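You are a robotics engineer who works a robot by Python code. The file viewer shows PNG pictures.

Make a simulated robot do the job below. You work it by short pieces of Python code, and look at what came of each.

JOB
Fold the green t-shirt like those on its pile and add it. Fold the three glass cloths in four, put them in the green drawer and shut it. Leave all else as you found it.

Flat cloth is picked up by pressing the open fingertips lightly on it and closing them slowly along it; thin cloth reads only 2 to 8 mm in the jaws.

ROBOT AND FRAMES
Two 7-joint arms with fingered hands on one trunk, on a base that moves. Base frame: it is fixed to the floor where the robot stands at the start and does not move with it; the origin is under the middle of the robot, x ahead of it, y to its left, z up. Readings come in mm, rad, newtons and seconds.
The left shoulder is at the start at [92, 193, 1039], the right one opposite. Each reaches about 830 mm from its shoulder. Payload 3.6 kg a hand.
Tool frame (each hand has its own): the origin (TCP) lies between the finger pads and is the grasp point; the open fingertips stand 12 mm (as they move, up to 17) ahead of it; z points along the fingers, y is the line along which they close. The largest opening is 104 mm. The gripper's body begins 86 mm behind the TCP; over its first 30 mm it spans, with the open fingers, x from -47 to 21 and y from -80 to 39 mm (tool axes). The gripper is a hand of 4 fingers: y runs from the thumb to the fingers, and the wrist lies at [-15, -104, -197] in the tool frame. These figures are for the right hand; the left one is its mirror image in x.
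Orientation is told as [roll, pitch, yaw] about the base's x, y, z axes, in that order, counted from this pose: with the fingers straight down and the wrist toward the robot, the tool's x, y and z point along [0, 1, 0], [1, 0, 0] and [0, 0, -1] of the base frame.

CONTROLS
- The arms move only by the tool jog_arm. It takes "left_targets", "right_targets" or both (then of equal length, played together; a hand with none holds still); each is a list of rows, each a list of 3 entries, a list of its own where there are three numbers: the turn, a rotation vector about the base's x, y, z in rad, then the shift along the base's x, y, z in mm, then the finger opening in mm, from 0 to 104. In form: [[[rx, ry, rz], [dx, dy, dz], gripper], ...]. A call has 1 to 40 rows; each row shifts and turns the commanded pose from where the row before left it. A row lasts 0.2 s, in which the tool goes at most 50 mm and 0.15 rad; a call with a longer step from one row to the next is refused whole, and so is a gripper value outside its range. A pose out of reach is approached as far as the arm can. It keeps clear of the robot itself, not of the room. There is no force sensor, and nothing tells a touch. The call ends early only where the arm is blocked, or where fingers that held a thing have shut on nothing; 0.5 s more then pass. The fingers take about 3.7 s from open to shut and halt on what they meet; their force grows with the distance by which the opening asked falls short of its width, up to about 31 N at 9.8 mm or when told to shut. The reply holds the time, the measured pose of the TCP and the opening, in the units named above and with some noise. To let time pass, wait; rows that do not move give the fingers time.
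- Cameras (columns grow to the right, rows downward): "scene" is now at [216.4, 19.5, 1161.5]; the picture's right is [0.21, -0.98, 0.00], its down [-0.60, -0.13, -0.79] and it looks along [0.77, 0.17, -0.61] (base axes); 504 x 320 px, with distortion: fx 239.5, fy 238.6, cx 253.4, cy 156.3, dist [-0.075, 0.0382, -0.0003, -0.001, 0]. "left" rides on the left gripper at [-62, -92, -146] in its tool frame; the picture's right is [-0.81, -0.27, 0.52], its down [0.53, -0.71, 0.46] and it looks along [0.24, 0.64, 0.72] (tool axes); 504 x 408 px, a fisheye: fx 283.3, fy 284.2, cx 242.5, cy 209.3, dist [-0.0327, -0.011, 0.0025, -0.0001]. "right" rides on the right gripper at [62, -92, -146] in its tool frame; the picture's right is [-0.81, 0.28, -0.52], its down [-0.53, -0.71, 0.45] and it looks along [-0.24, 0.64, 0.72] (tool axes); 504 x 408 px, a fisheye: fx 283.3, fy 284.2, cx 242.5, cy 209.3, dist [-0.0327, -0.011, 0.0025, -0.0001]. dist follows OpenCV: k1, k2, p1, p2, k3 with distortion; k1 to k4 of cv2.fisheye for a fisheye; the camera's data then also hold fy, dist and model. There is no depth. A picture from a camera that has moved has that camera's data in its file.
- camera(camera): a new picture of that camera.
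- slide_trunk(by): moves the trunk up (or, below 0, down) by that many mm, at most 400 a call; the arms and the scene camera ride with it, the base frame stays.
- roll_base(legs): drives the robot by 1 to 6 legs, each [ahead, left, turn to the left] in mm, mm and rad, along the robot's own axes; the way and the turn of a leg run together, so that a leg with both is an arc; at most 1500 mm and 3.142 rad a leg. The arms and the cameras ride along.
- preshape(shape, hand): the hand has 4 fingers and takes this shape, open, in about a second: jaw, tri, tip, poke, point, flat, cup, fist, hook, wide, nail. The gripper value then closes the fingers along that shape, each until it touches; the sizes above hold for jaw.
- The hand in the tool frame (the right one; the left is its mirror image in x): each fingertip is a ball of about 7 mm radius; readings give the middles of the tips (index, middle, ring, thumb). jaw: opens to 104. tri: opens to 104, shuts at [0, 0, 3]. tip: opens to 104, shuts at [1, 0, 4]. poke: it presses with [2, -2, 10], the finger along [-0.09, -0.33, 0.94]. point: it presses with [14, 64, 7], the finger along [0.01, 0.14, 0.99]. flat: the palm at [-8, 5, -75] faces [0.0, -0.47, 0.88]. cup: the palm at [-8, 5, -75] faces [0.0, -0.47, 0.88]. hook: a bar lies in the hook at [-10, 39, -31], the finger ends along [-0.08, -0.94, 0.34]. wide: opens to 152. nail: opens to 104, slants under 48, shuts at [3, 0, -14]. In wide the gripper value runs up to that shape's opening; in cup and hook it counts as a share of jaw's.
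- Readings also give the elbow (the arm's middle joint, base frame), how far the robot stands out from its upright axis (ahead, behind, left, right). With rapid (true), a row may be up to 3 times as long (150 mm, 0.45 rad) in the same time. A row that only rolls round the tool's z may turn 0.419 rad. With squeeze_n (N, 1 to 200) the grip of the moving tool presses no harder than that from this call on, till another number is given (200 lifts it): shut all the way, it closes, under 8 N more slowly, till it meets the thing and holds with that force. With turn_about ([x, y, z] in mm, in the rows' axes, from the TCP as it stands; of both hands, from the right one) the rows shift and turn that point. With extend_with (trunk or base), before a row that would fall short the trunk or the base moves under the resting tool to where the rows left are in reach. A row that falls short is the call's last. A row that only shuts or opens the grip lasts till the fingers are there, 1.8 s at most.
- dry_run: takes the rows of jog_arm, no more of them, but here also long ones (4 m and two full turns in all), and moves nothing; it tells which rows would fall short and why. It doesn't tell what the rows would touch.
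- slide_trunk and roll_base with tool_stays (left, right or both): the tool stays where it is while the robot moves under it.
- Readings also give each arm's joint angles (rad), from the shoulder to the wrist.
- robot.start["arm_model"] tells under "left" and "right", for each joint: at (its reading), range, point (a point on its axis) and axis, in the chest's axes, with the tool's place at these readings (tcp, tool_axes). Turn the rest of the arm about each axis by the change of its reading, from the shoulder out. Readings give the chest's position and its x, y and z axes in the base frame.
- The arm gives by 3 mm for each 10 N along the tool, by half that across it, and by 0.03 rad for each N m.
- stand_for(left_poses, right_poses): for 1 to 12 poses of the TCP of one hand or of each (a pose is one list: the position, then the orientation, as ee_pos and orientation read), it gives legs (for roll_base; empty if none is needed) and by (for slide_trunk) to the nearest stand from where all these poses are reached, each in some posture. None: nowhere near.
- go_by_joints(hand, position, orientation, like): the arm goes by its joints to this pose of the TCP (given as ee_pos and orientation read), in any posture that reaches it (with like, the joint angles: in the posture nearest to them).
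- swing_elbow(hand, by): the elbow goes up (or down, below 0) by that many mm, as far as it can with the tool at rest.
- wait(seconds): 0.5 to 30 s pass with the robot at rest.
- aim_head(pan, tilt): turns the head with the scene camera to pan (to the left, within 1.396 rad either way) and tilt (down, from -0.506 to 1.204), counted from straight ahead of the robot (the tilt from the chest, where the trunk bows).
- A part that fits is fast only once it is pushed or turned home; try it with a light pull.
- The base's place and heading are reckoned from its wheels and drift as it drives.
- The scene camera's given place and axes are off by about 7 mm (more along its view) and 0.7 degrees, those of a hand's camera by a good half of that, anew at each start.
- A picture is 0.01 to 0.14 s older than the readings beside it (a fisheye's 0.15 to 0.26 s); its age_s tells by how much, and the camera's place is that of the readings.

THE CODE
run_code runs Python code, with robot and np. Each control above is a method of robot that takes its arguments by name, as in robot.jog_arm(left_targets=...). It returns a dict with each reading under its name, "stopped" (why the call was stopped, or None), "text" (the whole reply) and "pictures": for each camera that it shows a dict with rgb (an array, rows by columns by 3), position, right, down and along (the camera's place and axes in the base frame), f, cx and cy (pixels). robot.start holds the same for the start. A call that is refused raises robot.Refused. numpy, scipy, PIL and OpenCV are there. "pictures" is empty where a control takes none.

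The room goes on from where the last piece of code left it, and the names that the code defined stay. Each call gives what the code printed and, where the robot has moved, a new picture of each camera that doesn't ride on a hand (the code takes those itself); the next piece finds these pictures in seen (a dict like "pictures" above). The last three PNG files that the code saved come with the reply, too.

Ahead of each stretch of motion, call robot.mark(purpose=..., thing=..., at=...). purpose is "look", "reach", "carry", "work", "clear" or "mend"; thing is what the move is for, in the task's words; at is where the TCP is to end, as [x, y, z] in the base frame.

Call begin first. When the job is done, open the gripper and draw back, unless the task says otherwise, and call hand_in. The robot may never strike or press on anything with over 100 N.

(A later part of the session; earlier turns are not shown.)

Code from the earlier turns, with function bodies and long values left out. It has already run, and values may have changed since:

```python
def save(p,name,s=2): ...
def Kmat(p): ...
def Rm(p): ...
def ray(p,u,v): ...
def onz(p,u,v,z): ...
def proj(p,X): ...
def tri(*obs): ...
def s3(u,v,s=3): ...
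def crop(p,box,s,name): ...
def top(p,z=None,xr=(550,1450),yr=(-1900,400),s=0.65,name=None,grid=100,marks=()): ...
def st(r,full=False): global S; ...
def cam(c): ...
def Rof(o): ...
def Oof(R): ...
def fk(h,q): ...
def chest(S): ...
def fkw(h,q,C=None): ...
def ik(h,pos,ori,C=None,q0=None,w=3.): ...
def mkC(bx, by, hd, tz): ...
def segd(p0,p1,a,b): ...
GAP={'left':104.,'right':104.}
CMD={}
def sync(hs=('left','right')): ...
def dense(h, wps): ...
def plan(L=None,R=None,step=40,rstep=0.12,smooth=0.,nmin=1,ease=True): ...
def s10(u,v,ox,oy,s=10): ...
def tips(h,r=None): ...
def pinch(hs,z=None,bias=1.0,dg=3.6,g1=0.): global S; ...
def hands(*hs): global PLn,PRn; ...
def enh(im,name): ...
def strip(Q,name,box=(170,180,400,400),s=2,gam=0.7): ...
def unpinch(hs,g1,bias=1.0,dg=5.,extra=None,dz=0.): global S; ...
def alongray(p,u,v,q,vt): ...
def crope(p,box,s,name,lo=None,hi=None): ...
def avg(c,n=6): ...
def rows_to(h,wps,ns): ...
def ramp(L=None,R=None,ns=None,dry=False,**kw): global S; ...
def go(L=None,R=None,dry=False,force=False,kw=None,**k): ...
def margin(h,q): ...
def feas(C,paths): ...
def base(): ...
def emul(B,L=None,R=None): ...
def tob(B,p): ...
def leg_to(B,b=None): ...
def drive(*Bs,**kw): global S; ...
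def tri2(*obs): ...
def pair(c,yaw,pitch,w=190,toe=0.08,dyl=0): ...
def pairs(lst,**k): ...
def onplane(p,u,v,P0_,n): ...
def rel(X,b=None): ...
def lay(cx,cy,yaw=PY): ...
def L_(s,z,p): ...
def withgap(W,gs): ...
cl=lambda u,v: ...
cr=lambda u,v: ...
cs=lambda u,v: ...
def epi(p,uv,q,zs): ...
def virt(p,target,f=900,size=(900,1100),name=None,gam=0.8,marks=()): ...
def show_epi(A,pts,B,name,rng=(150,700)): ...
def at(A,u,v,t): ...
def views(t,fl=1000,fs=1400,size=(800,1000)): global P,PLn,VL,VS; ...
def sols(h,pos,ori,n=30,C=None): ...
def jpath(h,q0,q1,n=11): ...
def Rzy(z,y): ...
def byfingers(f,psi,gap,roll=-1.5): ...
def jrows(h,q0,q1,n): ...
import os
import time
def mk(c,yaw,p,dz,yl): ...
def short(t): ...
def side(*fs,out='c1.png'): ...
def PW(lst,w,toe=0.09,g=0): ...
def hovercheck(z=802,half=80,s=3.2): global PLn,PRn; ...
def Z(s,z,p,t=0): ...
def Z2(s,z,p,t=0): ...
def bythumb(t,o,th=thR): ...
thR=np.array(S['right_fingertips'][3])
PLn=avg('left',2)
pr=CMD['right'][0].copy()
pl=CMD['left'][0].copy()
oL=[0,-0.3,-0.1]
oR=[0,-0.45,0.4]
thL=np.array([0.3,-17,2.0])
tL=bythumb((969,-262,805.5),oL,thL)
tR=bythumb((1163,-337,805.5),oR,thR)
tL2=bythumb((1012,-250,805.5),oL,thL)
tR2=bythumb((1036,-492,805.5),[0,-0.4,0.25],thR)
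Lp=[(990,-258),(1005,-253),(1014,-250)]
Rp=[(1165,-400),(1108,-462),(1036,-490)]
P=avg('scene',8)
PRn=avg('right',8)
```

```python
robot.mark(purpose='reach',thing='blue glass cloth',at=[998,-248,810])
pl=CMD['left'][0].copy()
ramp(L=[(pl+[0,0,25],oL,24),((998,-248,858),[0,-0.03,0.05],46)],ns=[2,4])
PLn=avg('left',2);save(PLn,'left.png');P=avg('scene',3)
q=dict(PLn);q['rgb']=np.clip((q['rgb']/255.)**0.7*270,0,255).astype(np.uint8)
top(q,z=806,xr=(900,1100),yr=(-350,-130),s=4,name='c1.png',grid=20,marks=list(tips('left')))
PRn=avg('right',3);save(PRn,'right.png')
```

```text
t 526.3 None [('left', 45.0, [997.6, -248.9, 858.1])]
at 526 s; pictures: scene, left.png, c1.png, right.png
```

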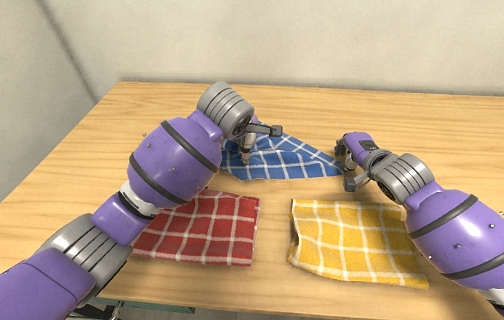

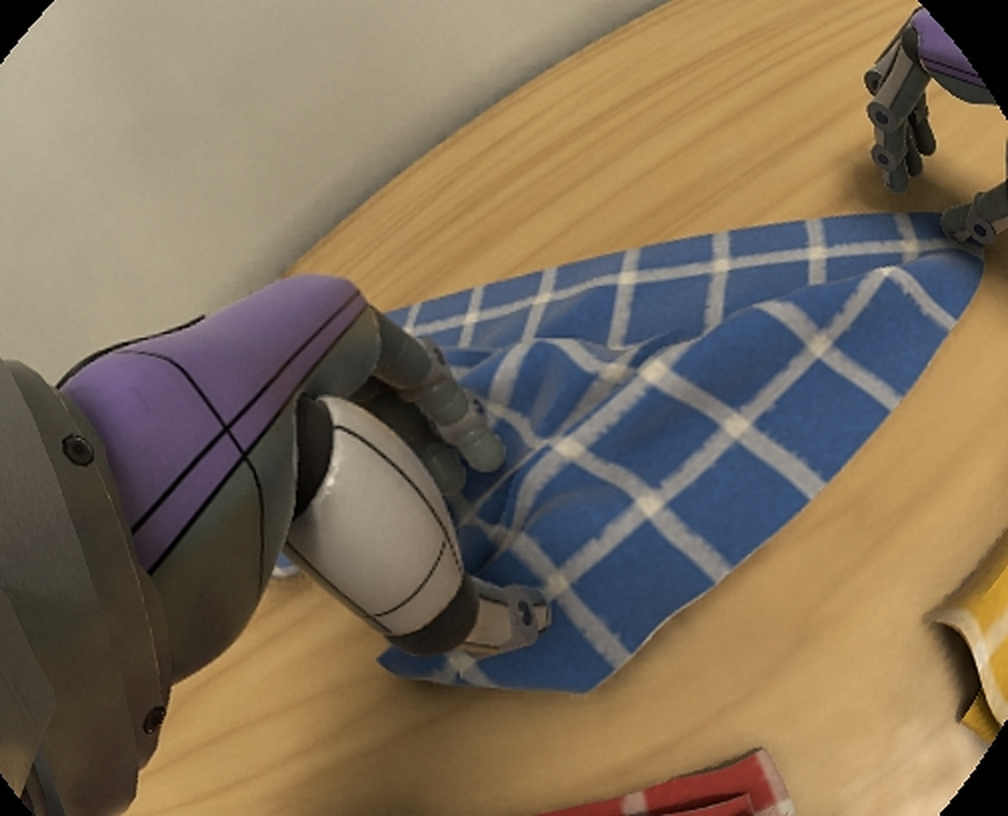

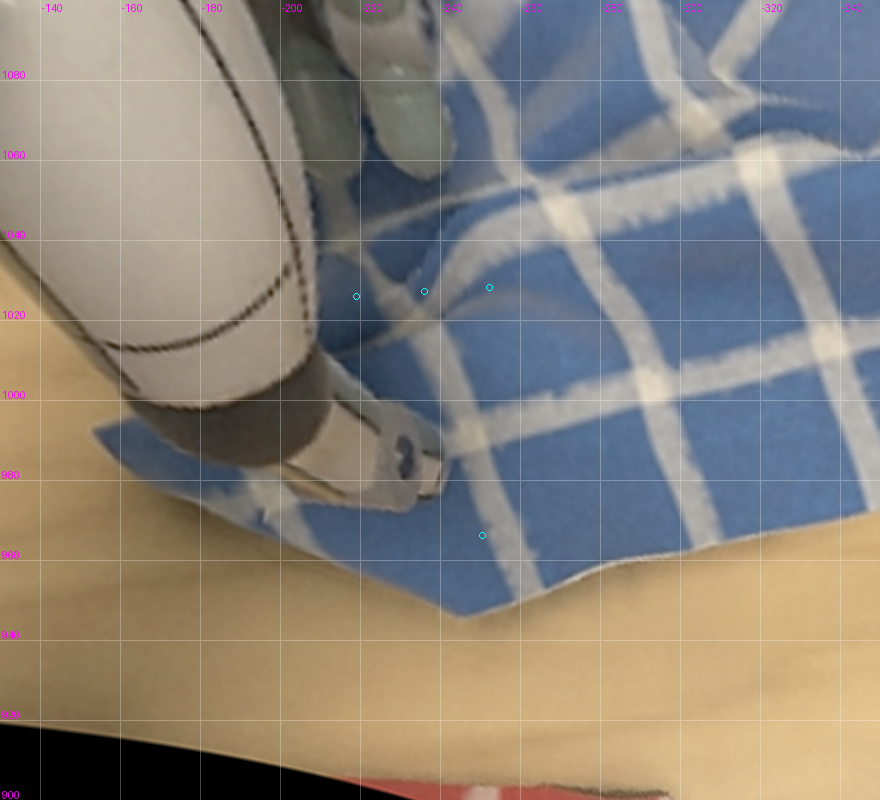

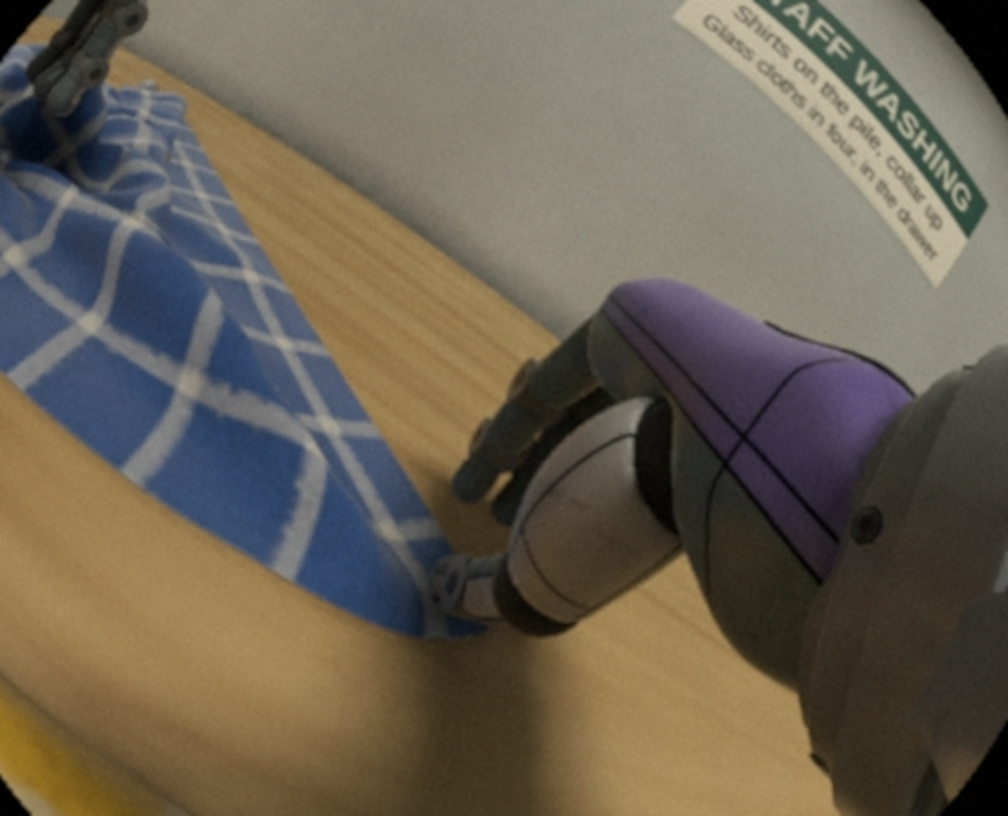

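```python
oL=[0,-0.03,0.28]
ramp(L=[((976,-279,835),oL,46),((976,-279,809.5),oL,46)],ns=[3,3])
pinch('left',bias=-1,dg=3.6)
pl=CMD['left'][0].copy()
robot.mark(purpose='work',thing='blue glass cloth',at=[990,-290,905])
ramp(L=[((985,-292,905),[0,0.05,0.2],0)],ns=[6])
hands();P=avg('scene',3)
VS=virt(P,(1000,-270,840),f=1800,size=(1100,800),name='c1.png')
```

```text
t 527.7 None [('left', 45.8, [975.9, -279.7, 812.7])]
t 530.8 None [('left', 6.8, [955.7, -285.3, 811.3])]
t 532.9 stopped in row 6 (left hand): the held thing left the tool; the commanded pose is now the measured one [('left', 0.0, [981.6, -292.0, 894.0])]
time_s: 532.9
left_ee_pos: [981.6, -292.0, 894.0]
left_orientation: [0.002, 0.037, 0.209]
left_finger_gap: 0.0
left_shape: jaw
left_fingertips: [[-6.9, 5.7, 4.6], [11.1, 4.2, 3.1], [28.2, 4.0, 0.0], [0.7, -4.7, 2.5]]
left_joint angles: [1.428, 0.112, -0.869, 1.607, 0.295, -1.73, 0.899]
left_elbow: [698.0, -112.0, 974.0]
right_ee_pos: [1050.8, -485.4, 821.8]
right_orientation: [0.009, -0.435, 0.251]
right_finger_gap: 19.5
right_shape: jaw
right_fingertips: [[5.9, 16.9, 3.5], [-10.5, 16.2, 3.8], [-27.6, 18.3, 0.5], [-1.6, -18.8, 3.3]]
right_joint angles: [0.831, 0.689, -0.461, 1.824, 0.208, -0.812, 0.637]
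right_elbow: [652.0, -717.0, 922.0]
left joints allow a turn about the tool's z of: [2.094, -1.571]
trunk travel left (down, up): [-384.0, 152.0]
robot x, y, heading: [410.7, -375.1, 0.183]
stands out: [650.0, 260.0, 270.0, 460.0]
chest position: [464.4, -363.9, 1160.1]
chest axes: [[0.8559, 0.1594, -0.492], [-0.1831, 0.9831, -0.0001], [0.4836, 0.0902, 0.8706]]
head pan, tilt: [0.0, 0.799]
stopped in row 6 (left hand): the held thing left the tool; the commanded pose is now the measured one
Traceback (most recent call last):
  File "code184", line 7, in <module>
    ramp(L=[((985,-292,905),[0,0.05,0.2],0)],ns=[6])
    ~~~~^^^^^^^^^^^^^^^^^^^^^^^^^^^^^^^^^^^^^^^^^^^^
  File "code43", line 15, in ramp
    if S['stopped'] or 'out of reach' in S['text']: print(S['text']);sync();raise RuntimeError('stopped')
                                                                            ^^^^^^^^^^^^^^^^^^^^^^^^^^^^^
RuntimeError: stopped
at 533 s; pictures: scene
```

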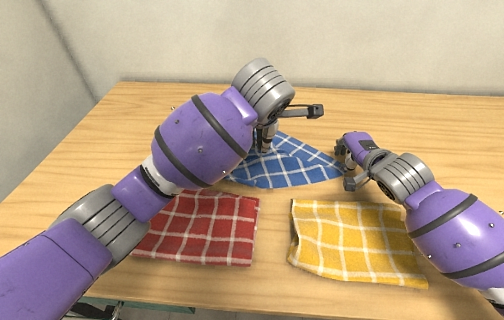

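```python
PLn=avg('left',2);save(PLn,'left.png');P=avg('scene',3)
q=dict(PLn);q['rgb']=np.clip((q['rgb']/255.)**0.7*270,0,255).astype(np.uint8)
top(P,z=806,xr=(860,1160),yr=(-540,-100),s=2.4,name='c1.png',grid=20)
PRn=avg('right',3);save(PRn,'right.png')
```

```text
at 533 s; pictures: left.png, c1.png, right.png
```

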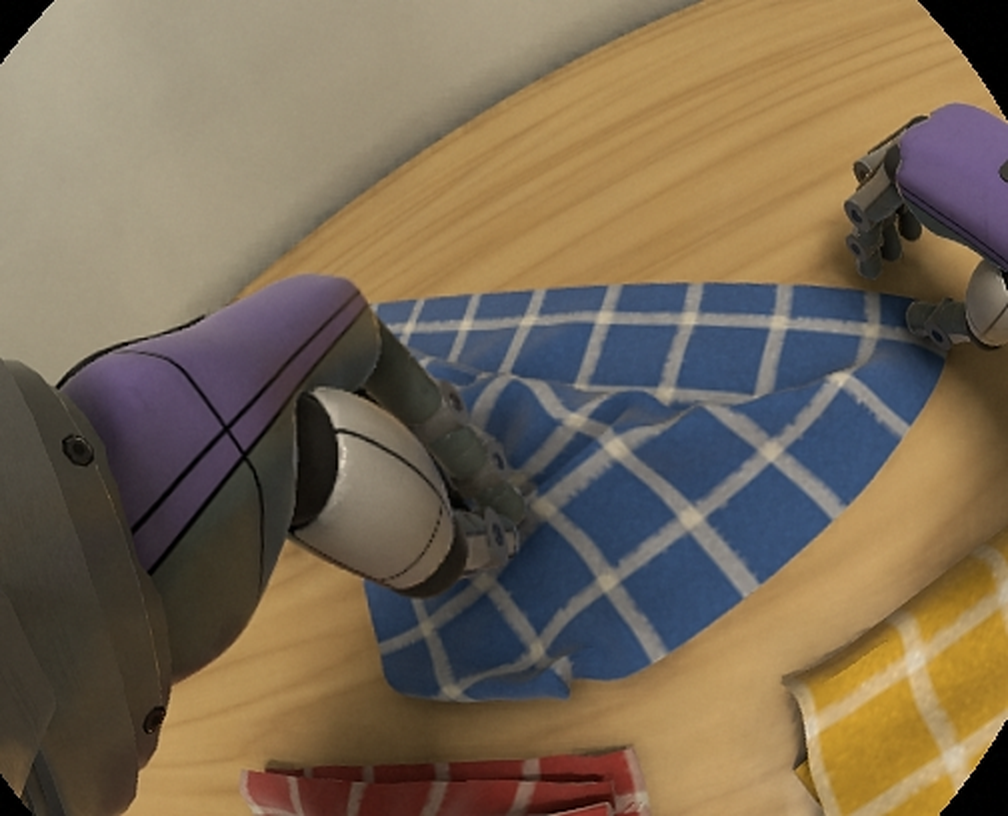

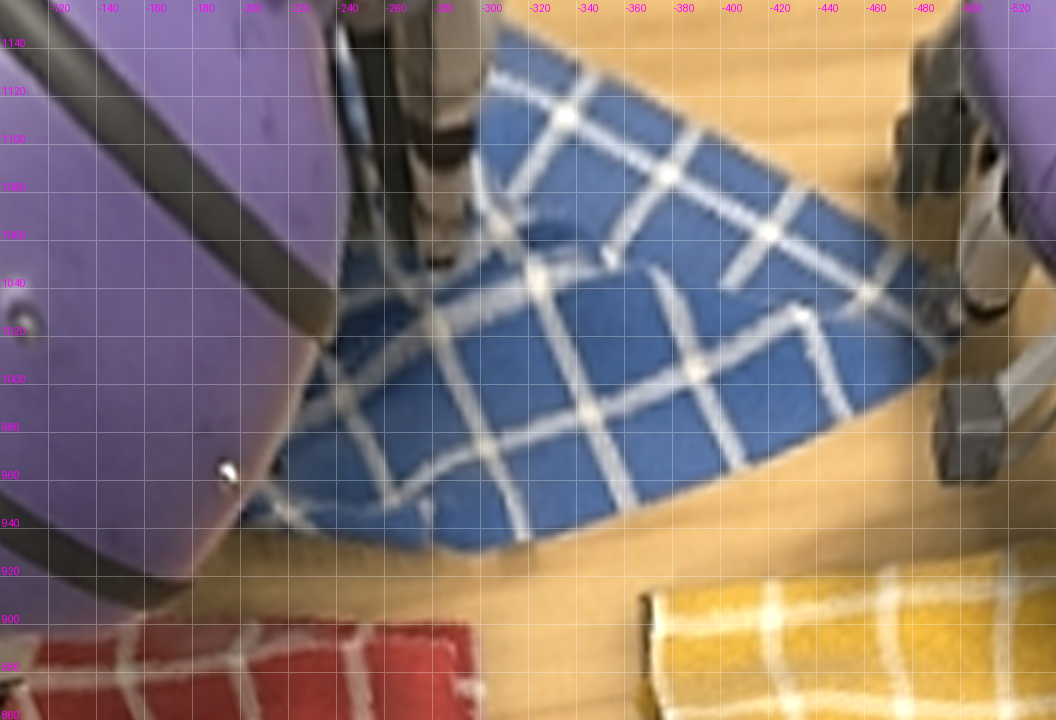

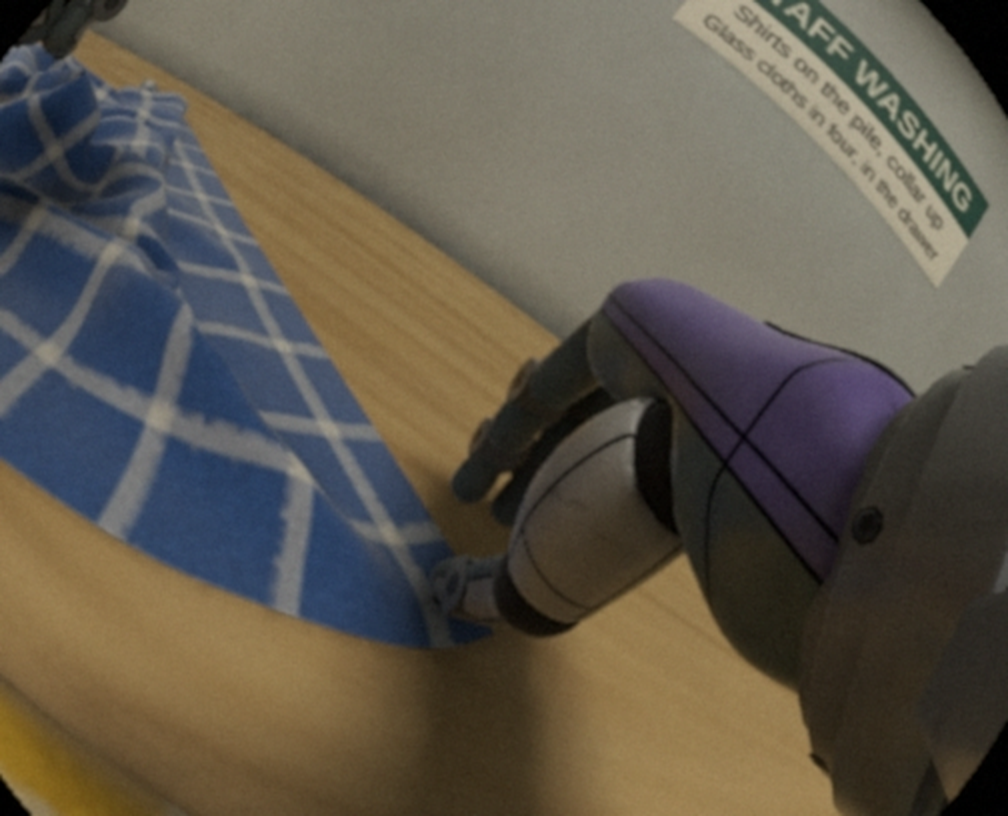

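```python
import inspect
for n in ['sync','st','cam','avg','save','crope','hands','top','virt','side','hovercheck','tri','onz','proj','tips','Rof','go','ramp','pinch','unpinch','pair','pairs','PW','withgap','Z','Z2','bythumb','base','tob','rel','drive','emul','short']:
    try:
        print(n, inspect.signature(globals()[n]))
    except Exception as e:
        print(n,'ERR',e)
print(CMD, GAP)
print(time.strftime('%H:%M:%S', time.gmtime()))
p=avg('scene',4)
save(p,'s.png',2.5)
top(p,803,(700,1400),(-800,150),1.2,'t.png')
```

```text
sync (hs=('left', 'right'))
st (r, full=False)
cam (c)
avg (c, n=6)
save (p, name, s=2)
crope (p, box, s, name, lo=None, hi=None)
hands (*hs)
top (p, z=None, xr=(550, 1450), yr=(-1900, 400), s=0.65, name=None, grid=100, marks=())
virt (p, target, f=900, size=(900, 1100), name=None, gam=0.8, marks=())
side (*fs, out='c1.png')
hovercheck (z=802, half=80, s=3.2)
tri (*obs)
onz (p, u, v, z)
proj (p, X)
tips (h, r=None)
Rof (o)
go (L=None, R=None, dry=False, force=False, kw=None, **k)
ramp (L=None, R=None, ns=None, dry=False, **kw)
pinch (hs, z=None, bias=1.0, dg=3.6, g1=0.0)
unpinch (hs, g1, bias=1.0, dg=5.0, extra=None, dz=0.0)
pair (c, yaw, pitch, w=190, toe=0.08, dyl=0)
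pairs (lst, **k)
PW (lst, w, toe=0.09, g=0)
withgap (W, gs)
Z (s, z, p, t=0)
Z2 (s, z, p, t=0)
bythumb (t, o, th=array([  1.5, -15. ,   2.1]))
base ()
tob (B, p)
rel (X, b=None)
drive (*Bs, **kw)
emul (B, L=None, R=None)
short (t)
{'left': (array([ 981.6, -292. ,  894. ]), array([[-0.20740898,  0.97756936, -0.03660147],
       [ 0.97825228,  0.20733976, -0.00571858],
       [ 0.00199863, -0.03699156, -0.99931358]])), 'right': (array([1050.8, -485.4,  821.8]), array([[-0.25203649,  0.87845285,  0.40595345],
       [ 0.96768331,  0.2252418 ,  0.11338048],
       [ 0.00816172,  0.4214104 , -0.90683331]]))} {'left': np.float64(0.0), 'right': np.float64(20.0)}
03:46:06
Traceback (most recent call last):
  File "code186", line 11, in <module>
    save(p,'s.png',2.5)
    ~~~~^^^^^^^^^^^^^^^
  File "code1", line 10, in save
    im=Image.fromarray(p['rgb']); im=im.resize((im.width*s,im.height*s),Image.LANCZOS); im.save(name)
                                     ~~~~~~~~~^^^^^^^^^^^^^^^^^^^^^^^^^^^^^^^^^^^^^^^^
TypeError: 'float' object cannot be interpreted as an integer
at 533 s; pictures: none, as the robot has not moved
```

```python
save(p,'s.png',3)
top(p,803,(700,1400),(-800,150),1.2,'t.png')
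pl=avg('left',4); pr=avg('right',4)
save(pl,'l.png',2); save(pr,'r.png',2); side('l.png','r.png')
```

```text
at 533 s; pictures: s.png, t.png
```

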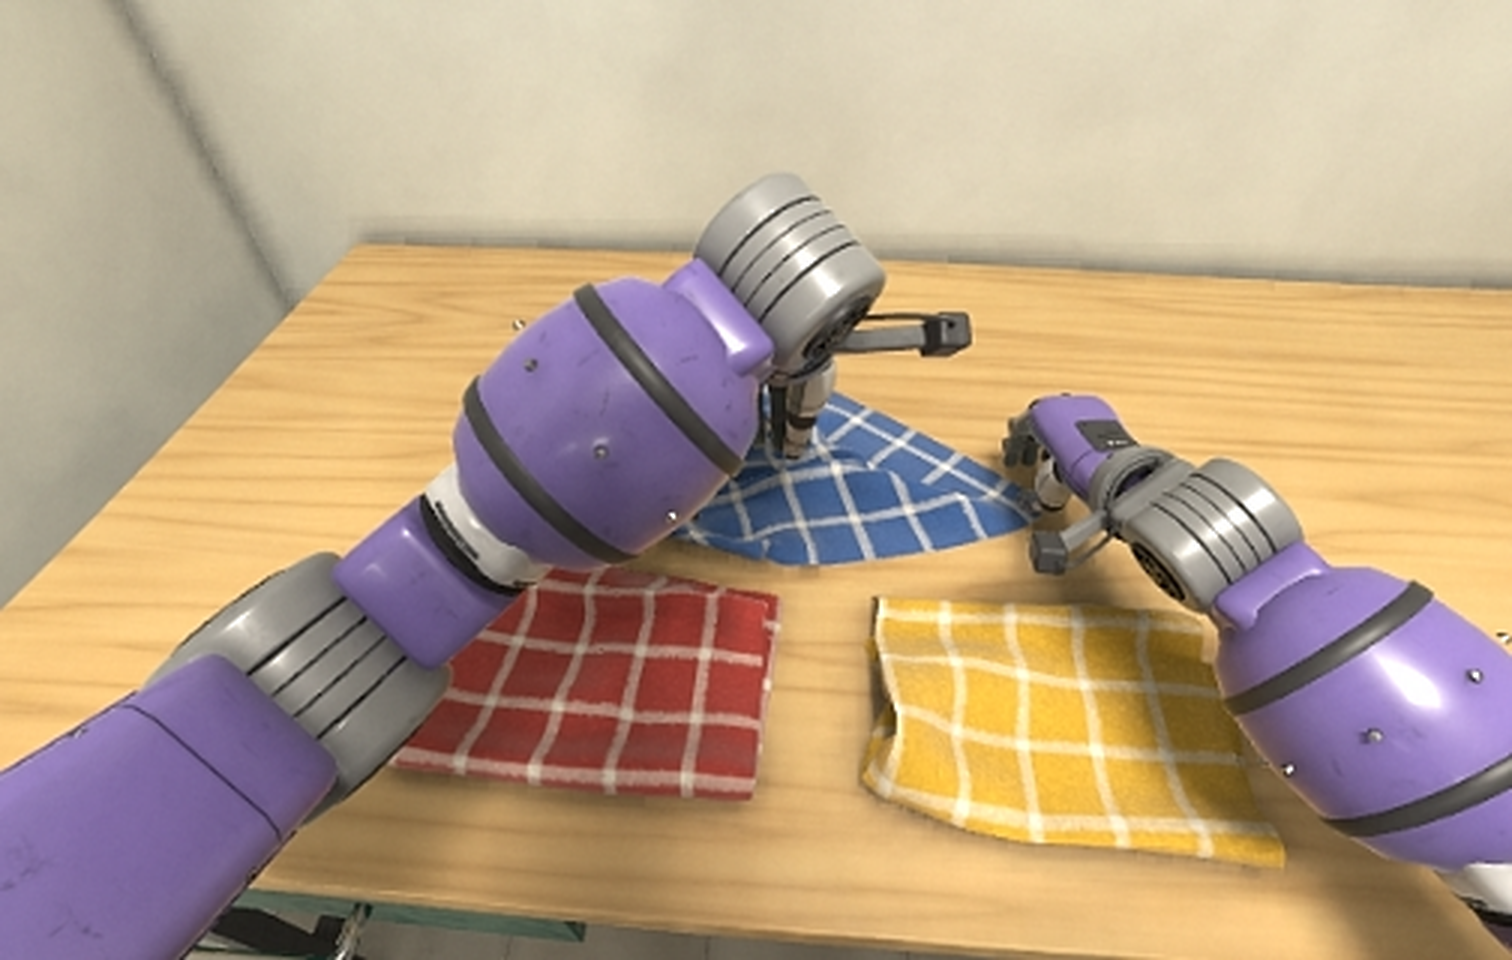

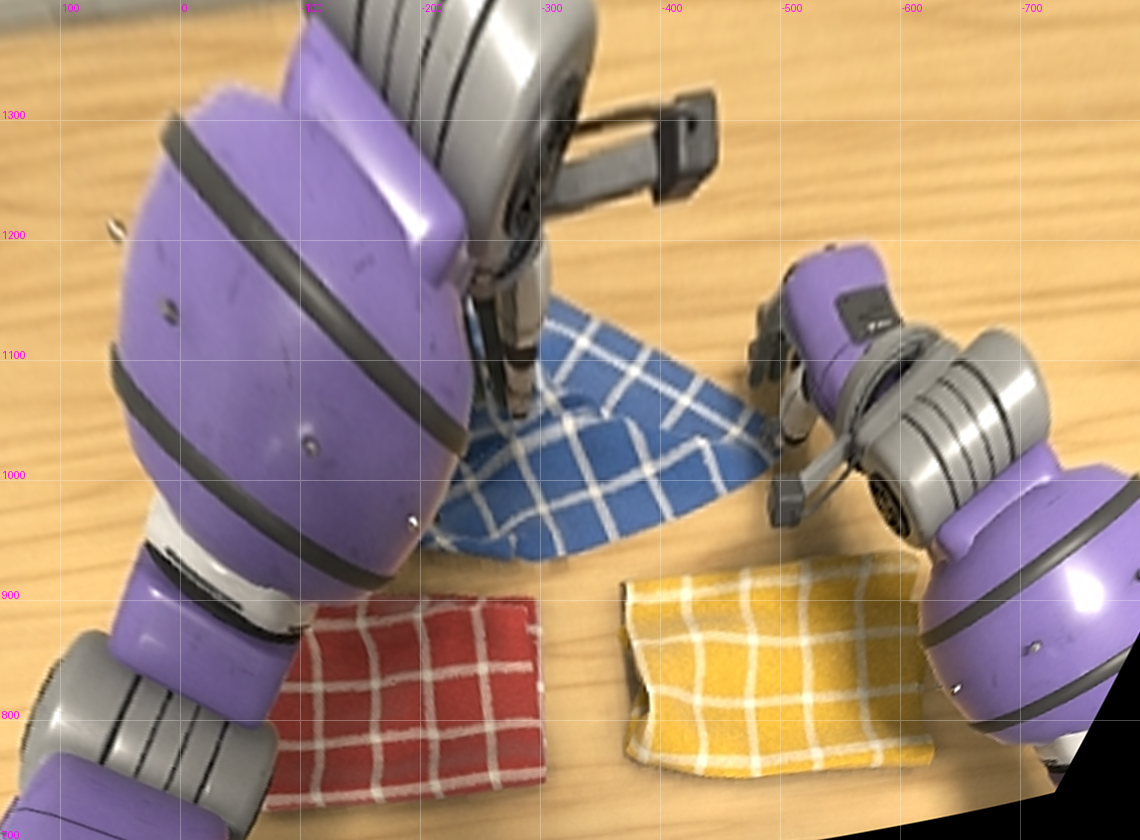

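View c1.png

```text
The path c1.png is not an absolute path, it should start with `/`. Maybe you meant /c1.png?
```

```python
print(os.getcwd())
save(pl,'l2.png',3)
top(pl,803,(850,1300),(-560,0),2,'t2.png',grid=50)
```

```text
/workdir/runs/start0
at 533 s; pictures: l2.png, t2.png
```

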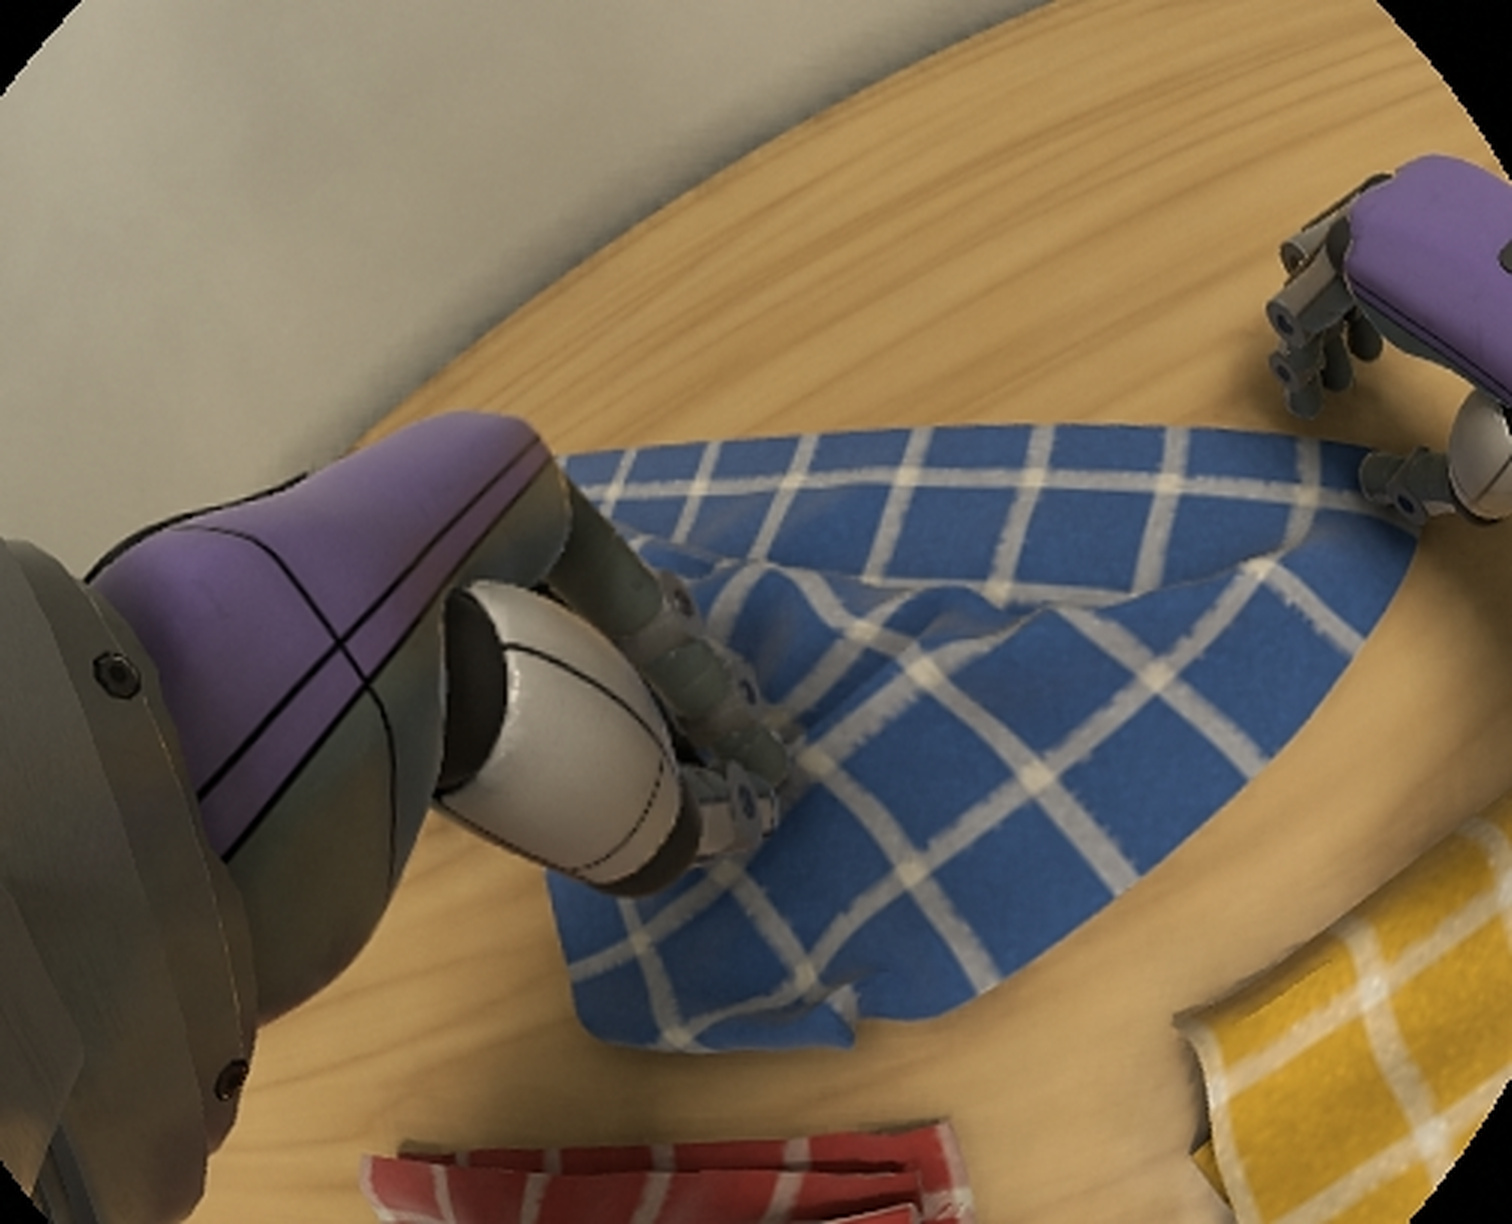

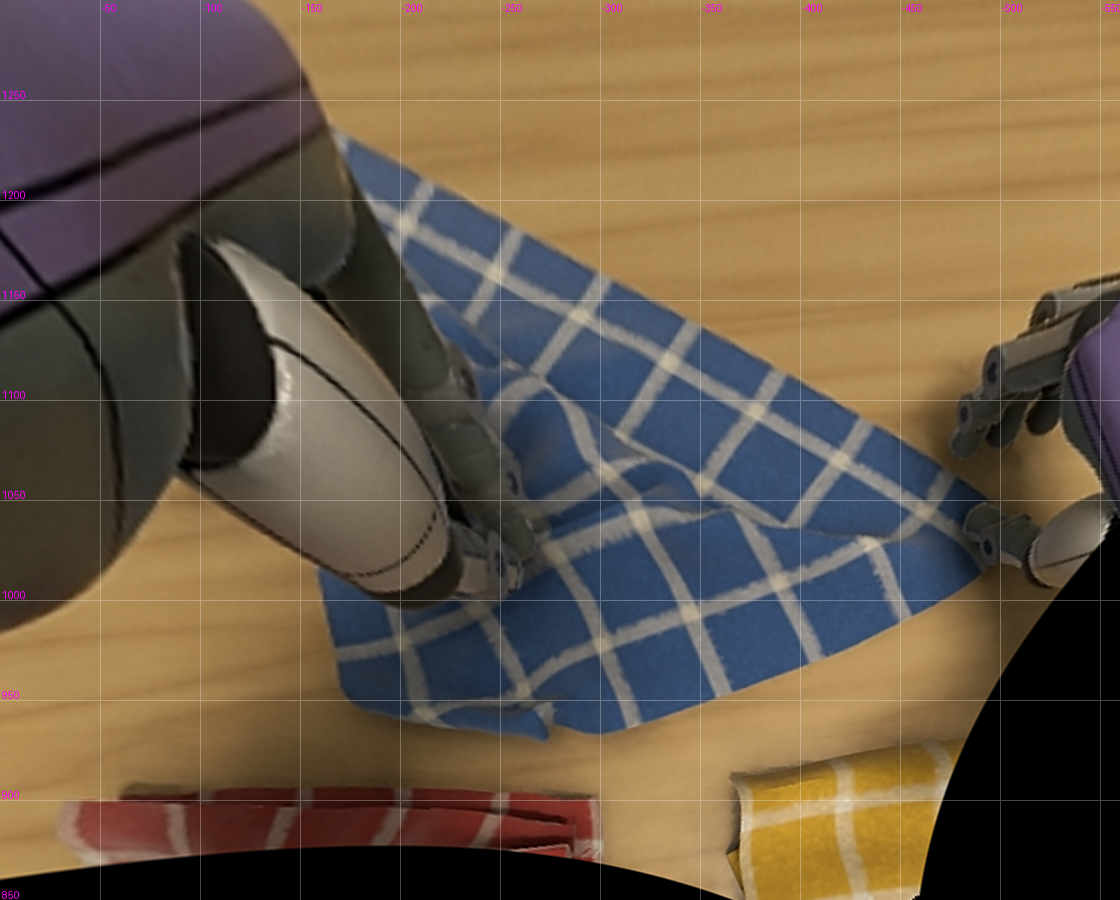

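```python
print(tips('right'),tips('left'))
oR=[0,-0.03,1.15]; oL=[0,-0.02,0.08]
thR_=np.array([1029,-491.]); yR=np.array([np.cos(1.15),np.sin(1.15)])
pR=np.array([*(thR_+yR*34),826.])
pL=np.array([966,-197,832.])
Rw=[(CMD['right'][0]+[0,0,12],[0,-0.36,0.35],26),((1046,-470,834),[0,-0.18,0.8],42),(pR,oR,52)]
Lw=[((978,-270,888),[0,0.03,0.18],14),((971,-225,865),[0,0,0.12],38),(pL,oL,56)]
ramp(L=Lw,R=Rw,ns=[2,4,4],dry=True)
```

```text
[[1065.6 -475.5  825.8]
 [1069.2 -491.5  825.1]
 [1074.  -507.9  828.8]
 [1036.  -490.8  810.9]] [[ 988.4 -297.6  889.2]
 [ 983.3 -280.3  890.8]
 [ 979.7 -263.6  893.9]
 [ 976.8 -292.3  891.7]]
DRY: every row is in reach
left fingertips at the last pose, as now bent (base frame): [[972.0, -203.0, 828.0], [969.0, -186.0, 828.0], [968.0, -169.0, 832.0], [961.0, -198.0, 830.0]]
right fingertips at the last pose, as now bent (base frame): [[1044.0, -443.0, 821.0], [1059.0, -450.0, 821.0], [1075.0, -456.0, 825.0], [1036.0, -478.0, 821.0]]
at 533 s; pictures: scene
```

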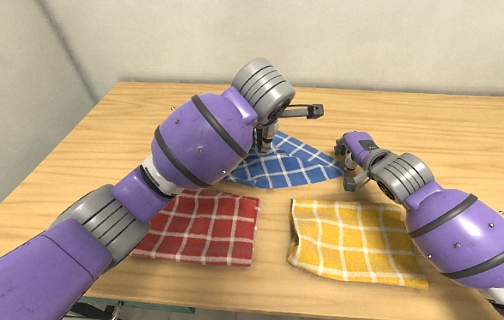

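```python
robot.mark(purpose="mend",thing="blue glass cloth",at=[966,-197,810])
ramp(L=Lw,R=Rw,ns=[2,4,4])
hovercheck(z=803,half=90,s=3)
print(tips('left'),tips('right'))
```

```text
t 535.4 None [('left', 53.8, [965.9, -197.0, 831.7]), ('right', 50.5, [1042.2, -460.4, 825.0])]
[[1001.4 -200.3  828.5]
 [1000.2 -183.4  828. ]
 [ 998.6 -166.2  832.2]
 [ 931.4 -199.6  827.7]] [[1049.8 -427.9  822.4]
 [1066.  -435.   821.9]
 [1081.  -440.7  826.6]
 [1027.9 -491.8  820.9]]
at 535 s; pictures: scene, c1.png
```

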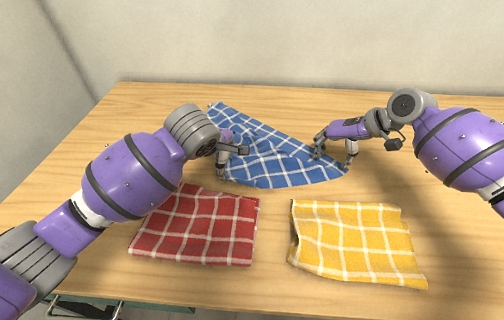

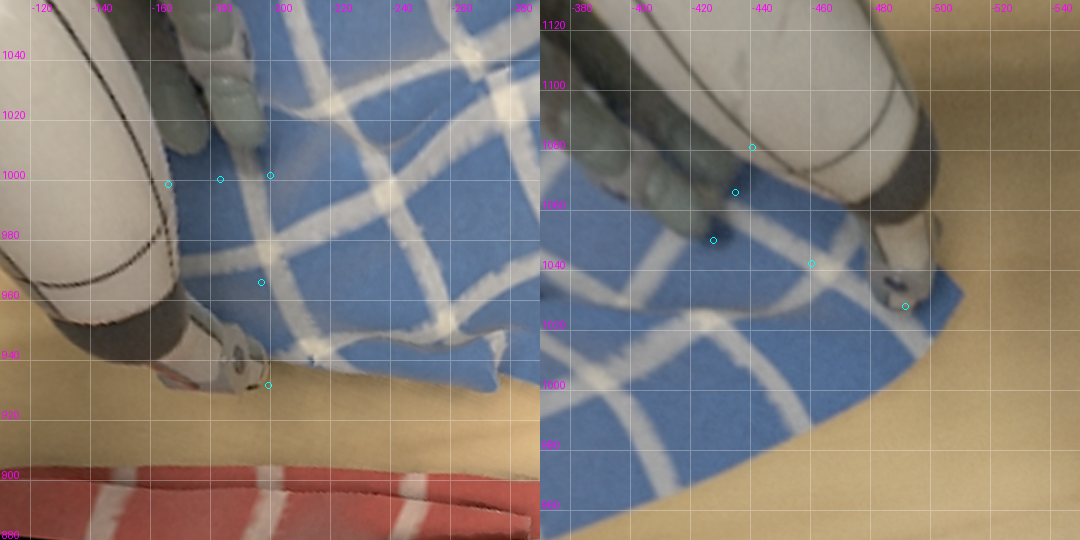

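```python
ramp(L=[((960,-202,810.5),oL,56)],R=[((pR[0],pR[1],810.0),oR,52)],ns=[3])
pinch(['left','right'],z=809.5,bias={'left':0,'right':0})
hovercheck(z=805,half=90,s=3)
```

```text
t 536.4 None [('left', 54.2, [959.5, -202.6, 812.5]), ('right', 51.5, [1042.5, -460.6, 813.8])]
t 541.9 None [('left', 10.0, [960.2, -202.3, 811.8]), ('right', 8.8, [1042.9, -460.0, 811.9])]
at 542 s; pictures: scene, c1.png
```

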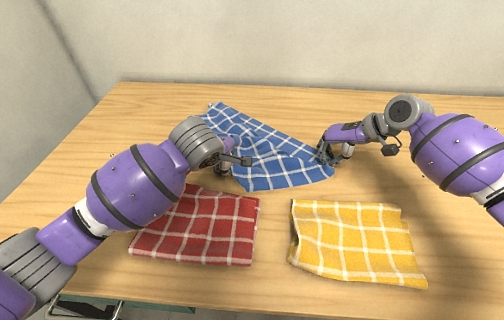

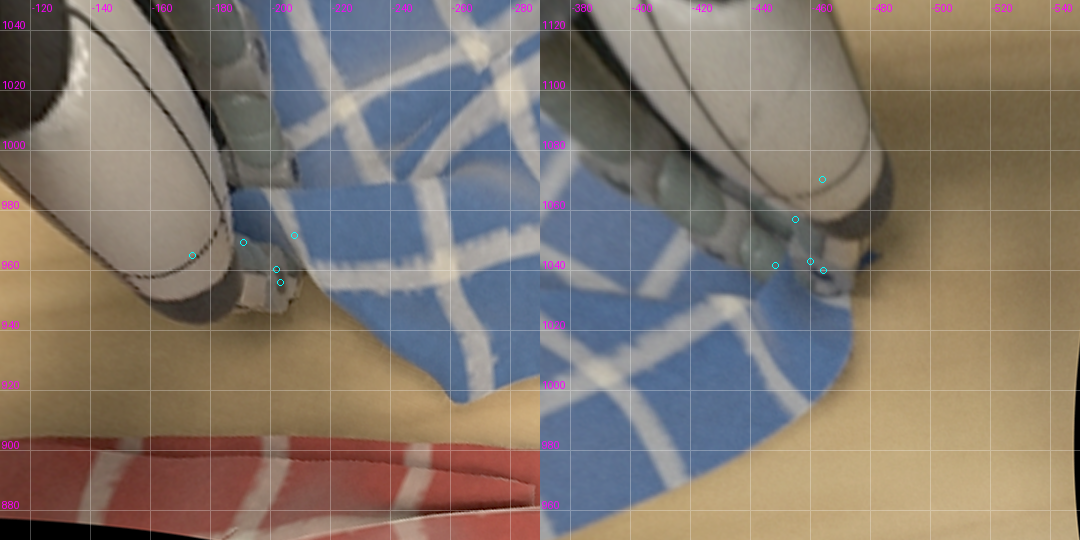

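```python
robot.mark(purpose="mend",thing="blue glass cloth",at=[1040,-360,1320])
Lw=[((964,-205,835),[0,-0.04,0.08],0),((995,-215,920),[0,-0.15,0.06],0),((1030,-225,1040),[0,-0.3,0.04],0),((1025,-230,1170),[0,-0.42,0.04],0)]
Rw=[((1043,-461,835),[0,-0.05,1.1],0),((1048,-470,920),[0,-0.15,0.8],0),((1058,-483,1040),[0,-0.3,0.45],0),((1060,-490,1170),[0,-0.42,0.3],0)]
ramp(L=Lw,R=Rw,ns=[3,4,4,4])
r=robot.slide_trunk(by=148);S=r;sync();st(r)
p=avg('scene',3);save(p,'s.png',2)
```

```text
t 545.5 None [('left', 7.2, [1025.1, -230.6, 1169.3]), ('right', 7.5, [1058.7, -490.5, 1168.3])]
t 548.1 stopped None
left [1026.9, -230.3, 1314.8] [0.002, -0.419, 0.038] gap 7.2 q [1.424, 0.094, -0.543, 1.428, 0.305, -1.513, 0.443] elb [680.0, -114.0, 1246.0]
right [1060.6, -490.4, 1313.7] [0.002, -0.419, 0.295] gap 5.0 q [1.384, 0.632, -0.518, 1.566, 0.733, -1.396, 0.346] elb [733.0, -685.0, 1250.0]
base [410.7, -375.1, 0.183] out [670.0, 260.0, 280.0, 440.0] chest [397.7, -376.6, 1312.1] [0.9735, 0.1814, -0.1393] trunk [-532.0, 4.0]
at 550 s; pictures: scene, s.png
```

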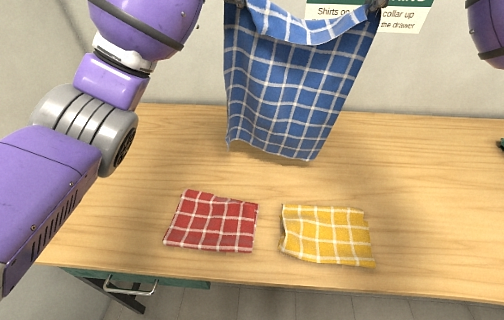

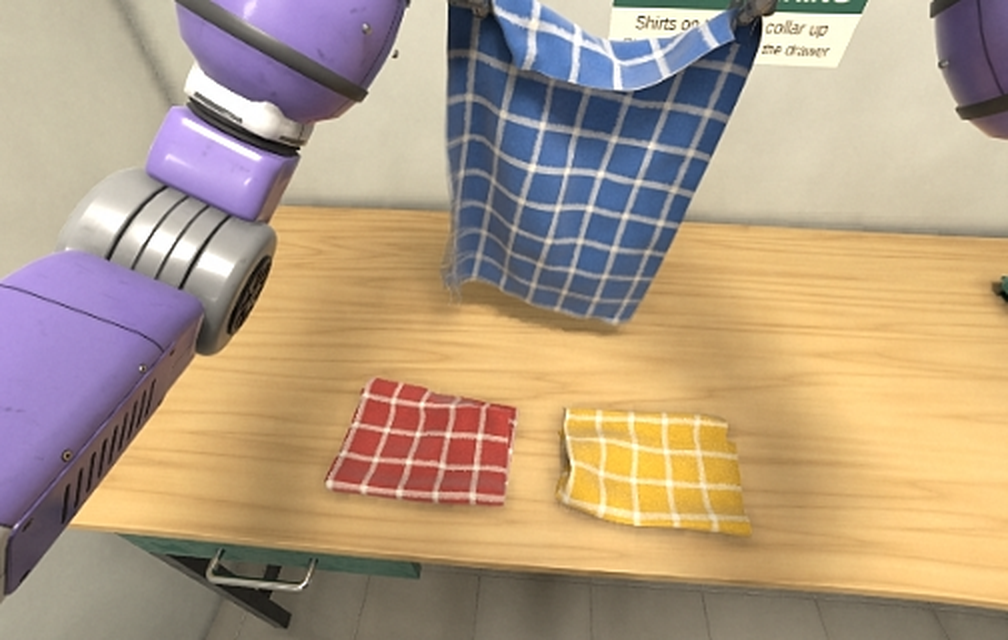

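```python
robot.mark(purpose="carry",thing="blue glass cloth",at=[790,-880,1300])
drive([330,-820,-0.1])
H=np.array([835.,-890.]); aly=-0.16; dy=np.array([np.cos(aly),np.sin(aly)])
L,R=pairs([Z(-35,1300,-0.4)],w=286,toe=0.09)
go(L=[(*L[0][:2],0)],R=[(*R[0][:2],0)],step=22)
robot.wait(seconds=1.0)
p=avg('scene',2);save(p,'s.png',2)
pl=avg('left',2);pr=avg('right',2);save(pl,'a.png',2);save(pr,'b.png',2);side('a.png','b.png')
```

```text
t 554.7 stopped None base [334.8, -825.1, -0.083] [963.9, -848.3, 1317.5] [928.0, -1108.1, 1316.5] gaps 7.2 5.0
Traceback (most recent call last):
  File "code194", line 6, in <module>
    go(L=[(*L[0][:2],0)],R=[(*R[0][:2],0)],step=22)
    ~~^^^^^^^^^^^^^^^^^^^^^^^^^^^^^^^^^^^^^^^^^^^^^
  File "code43", line 19, in go
    out=plan(L,R,**{a:b for a,b in k.items() if a!='quiet'})
  File "code11", line 17, in plan
    hs={h:dense(h,w) for h,w in(('left',L),('right',R)) if w}
          ~~~~~^^^^^
  File "code11", line 12, in dense
    P.append(P[-1] if w[0] is None else np.array(w[0],float))
                                        ~~~~~~~~^^^^^^^^^^^^
ValueError: could not convert string to float: 'L'
at 555 s; pictures: scene
```

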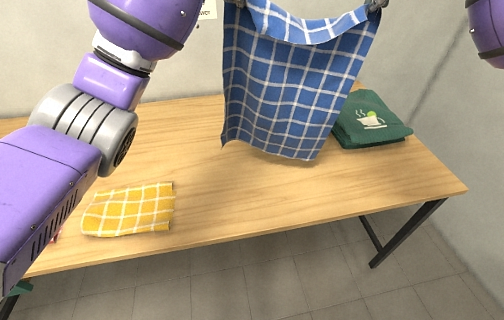

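```python
W=PW([Z(-35,1300,-0.4)],w=284,toe=0.09); print(W)
go(**W,step=22)
robot.wait(seconds=1.0)
p=avg('scene',2);save(p,'s.png',2)
pl=avg('left',2);pr=avg('right',2);save(pl,'a.png',2);save(pr,'b.png',2);side('a.png','b.png')
```

```text
{'L': [(array([ 823.07023042, -744.23758853, 1300.        ]), [0, -0.4, -0.25], 0)], 'R': [(array([  777.82385974, -1024.61013701,  1300.        ]), [0, -0.4, -0.07], 0)]}
t 558.6 rows 9 err {'left': [-0.1, -1.2, -0.5], 'right': [-0.6, -0.8, -0.7]} gaps 7.2 5.0
at 561 s; pictures: scene, s.png
```

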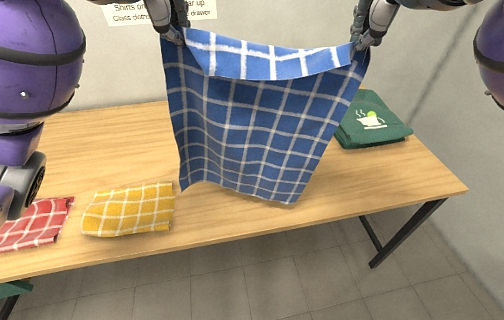

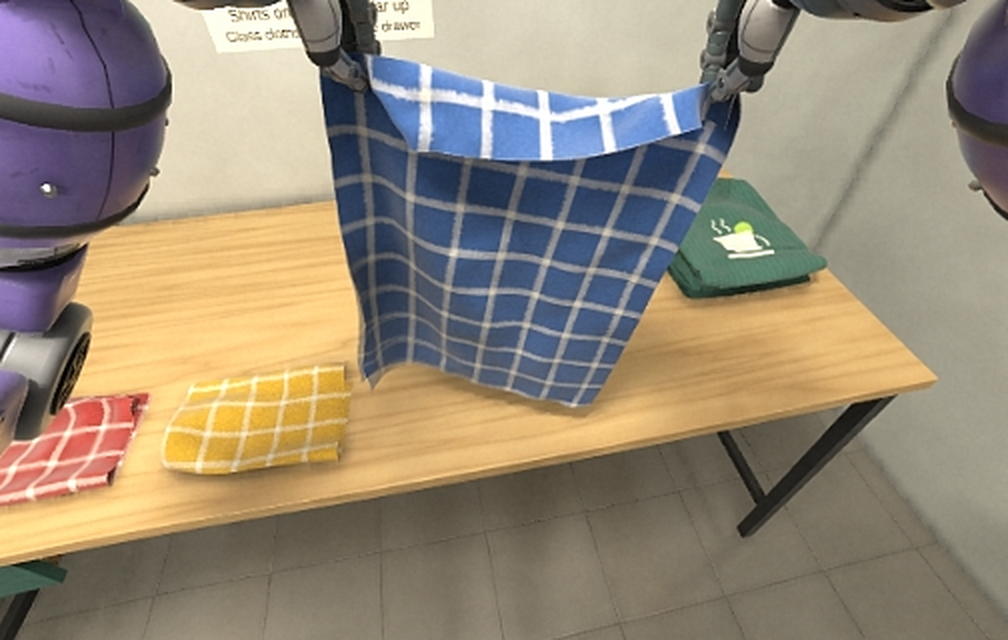

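```python
pl=avg('left',3);pr=avg('right',3);p=avg('scene',3)
save(pl,'l.png',2);save(pr,'r.png',2)
crope(p,(160,150,320,230),6,'s.png')
```

```text
at 561 s; pictures: l.png, r.png, s.png
```

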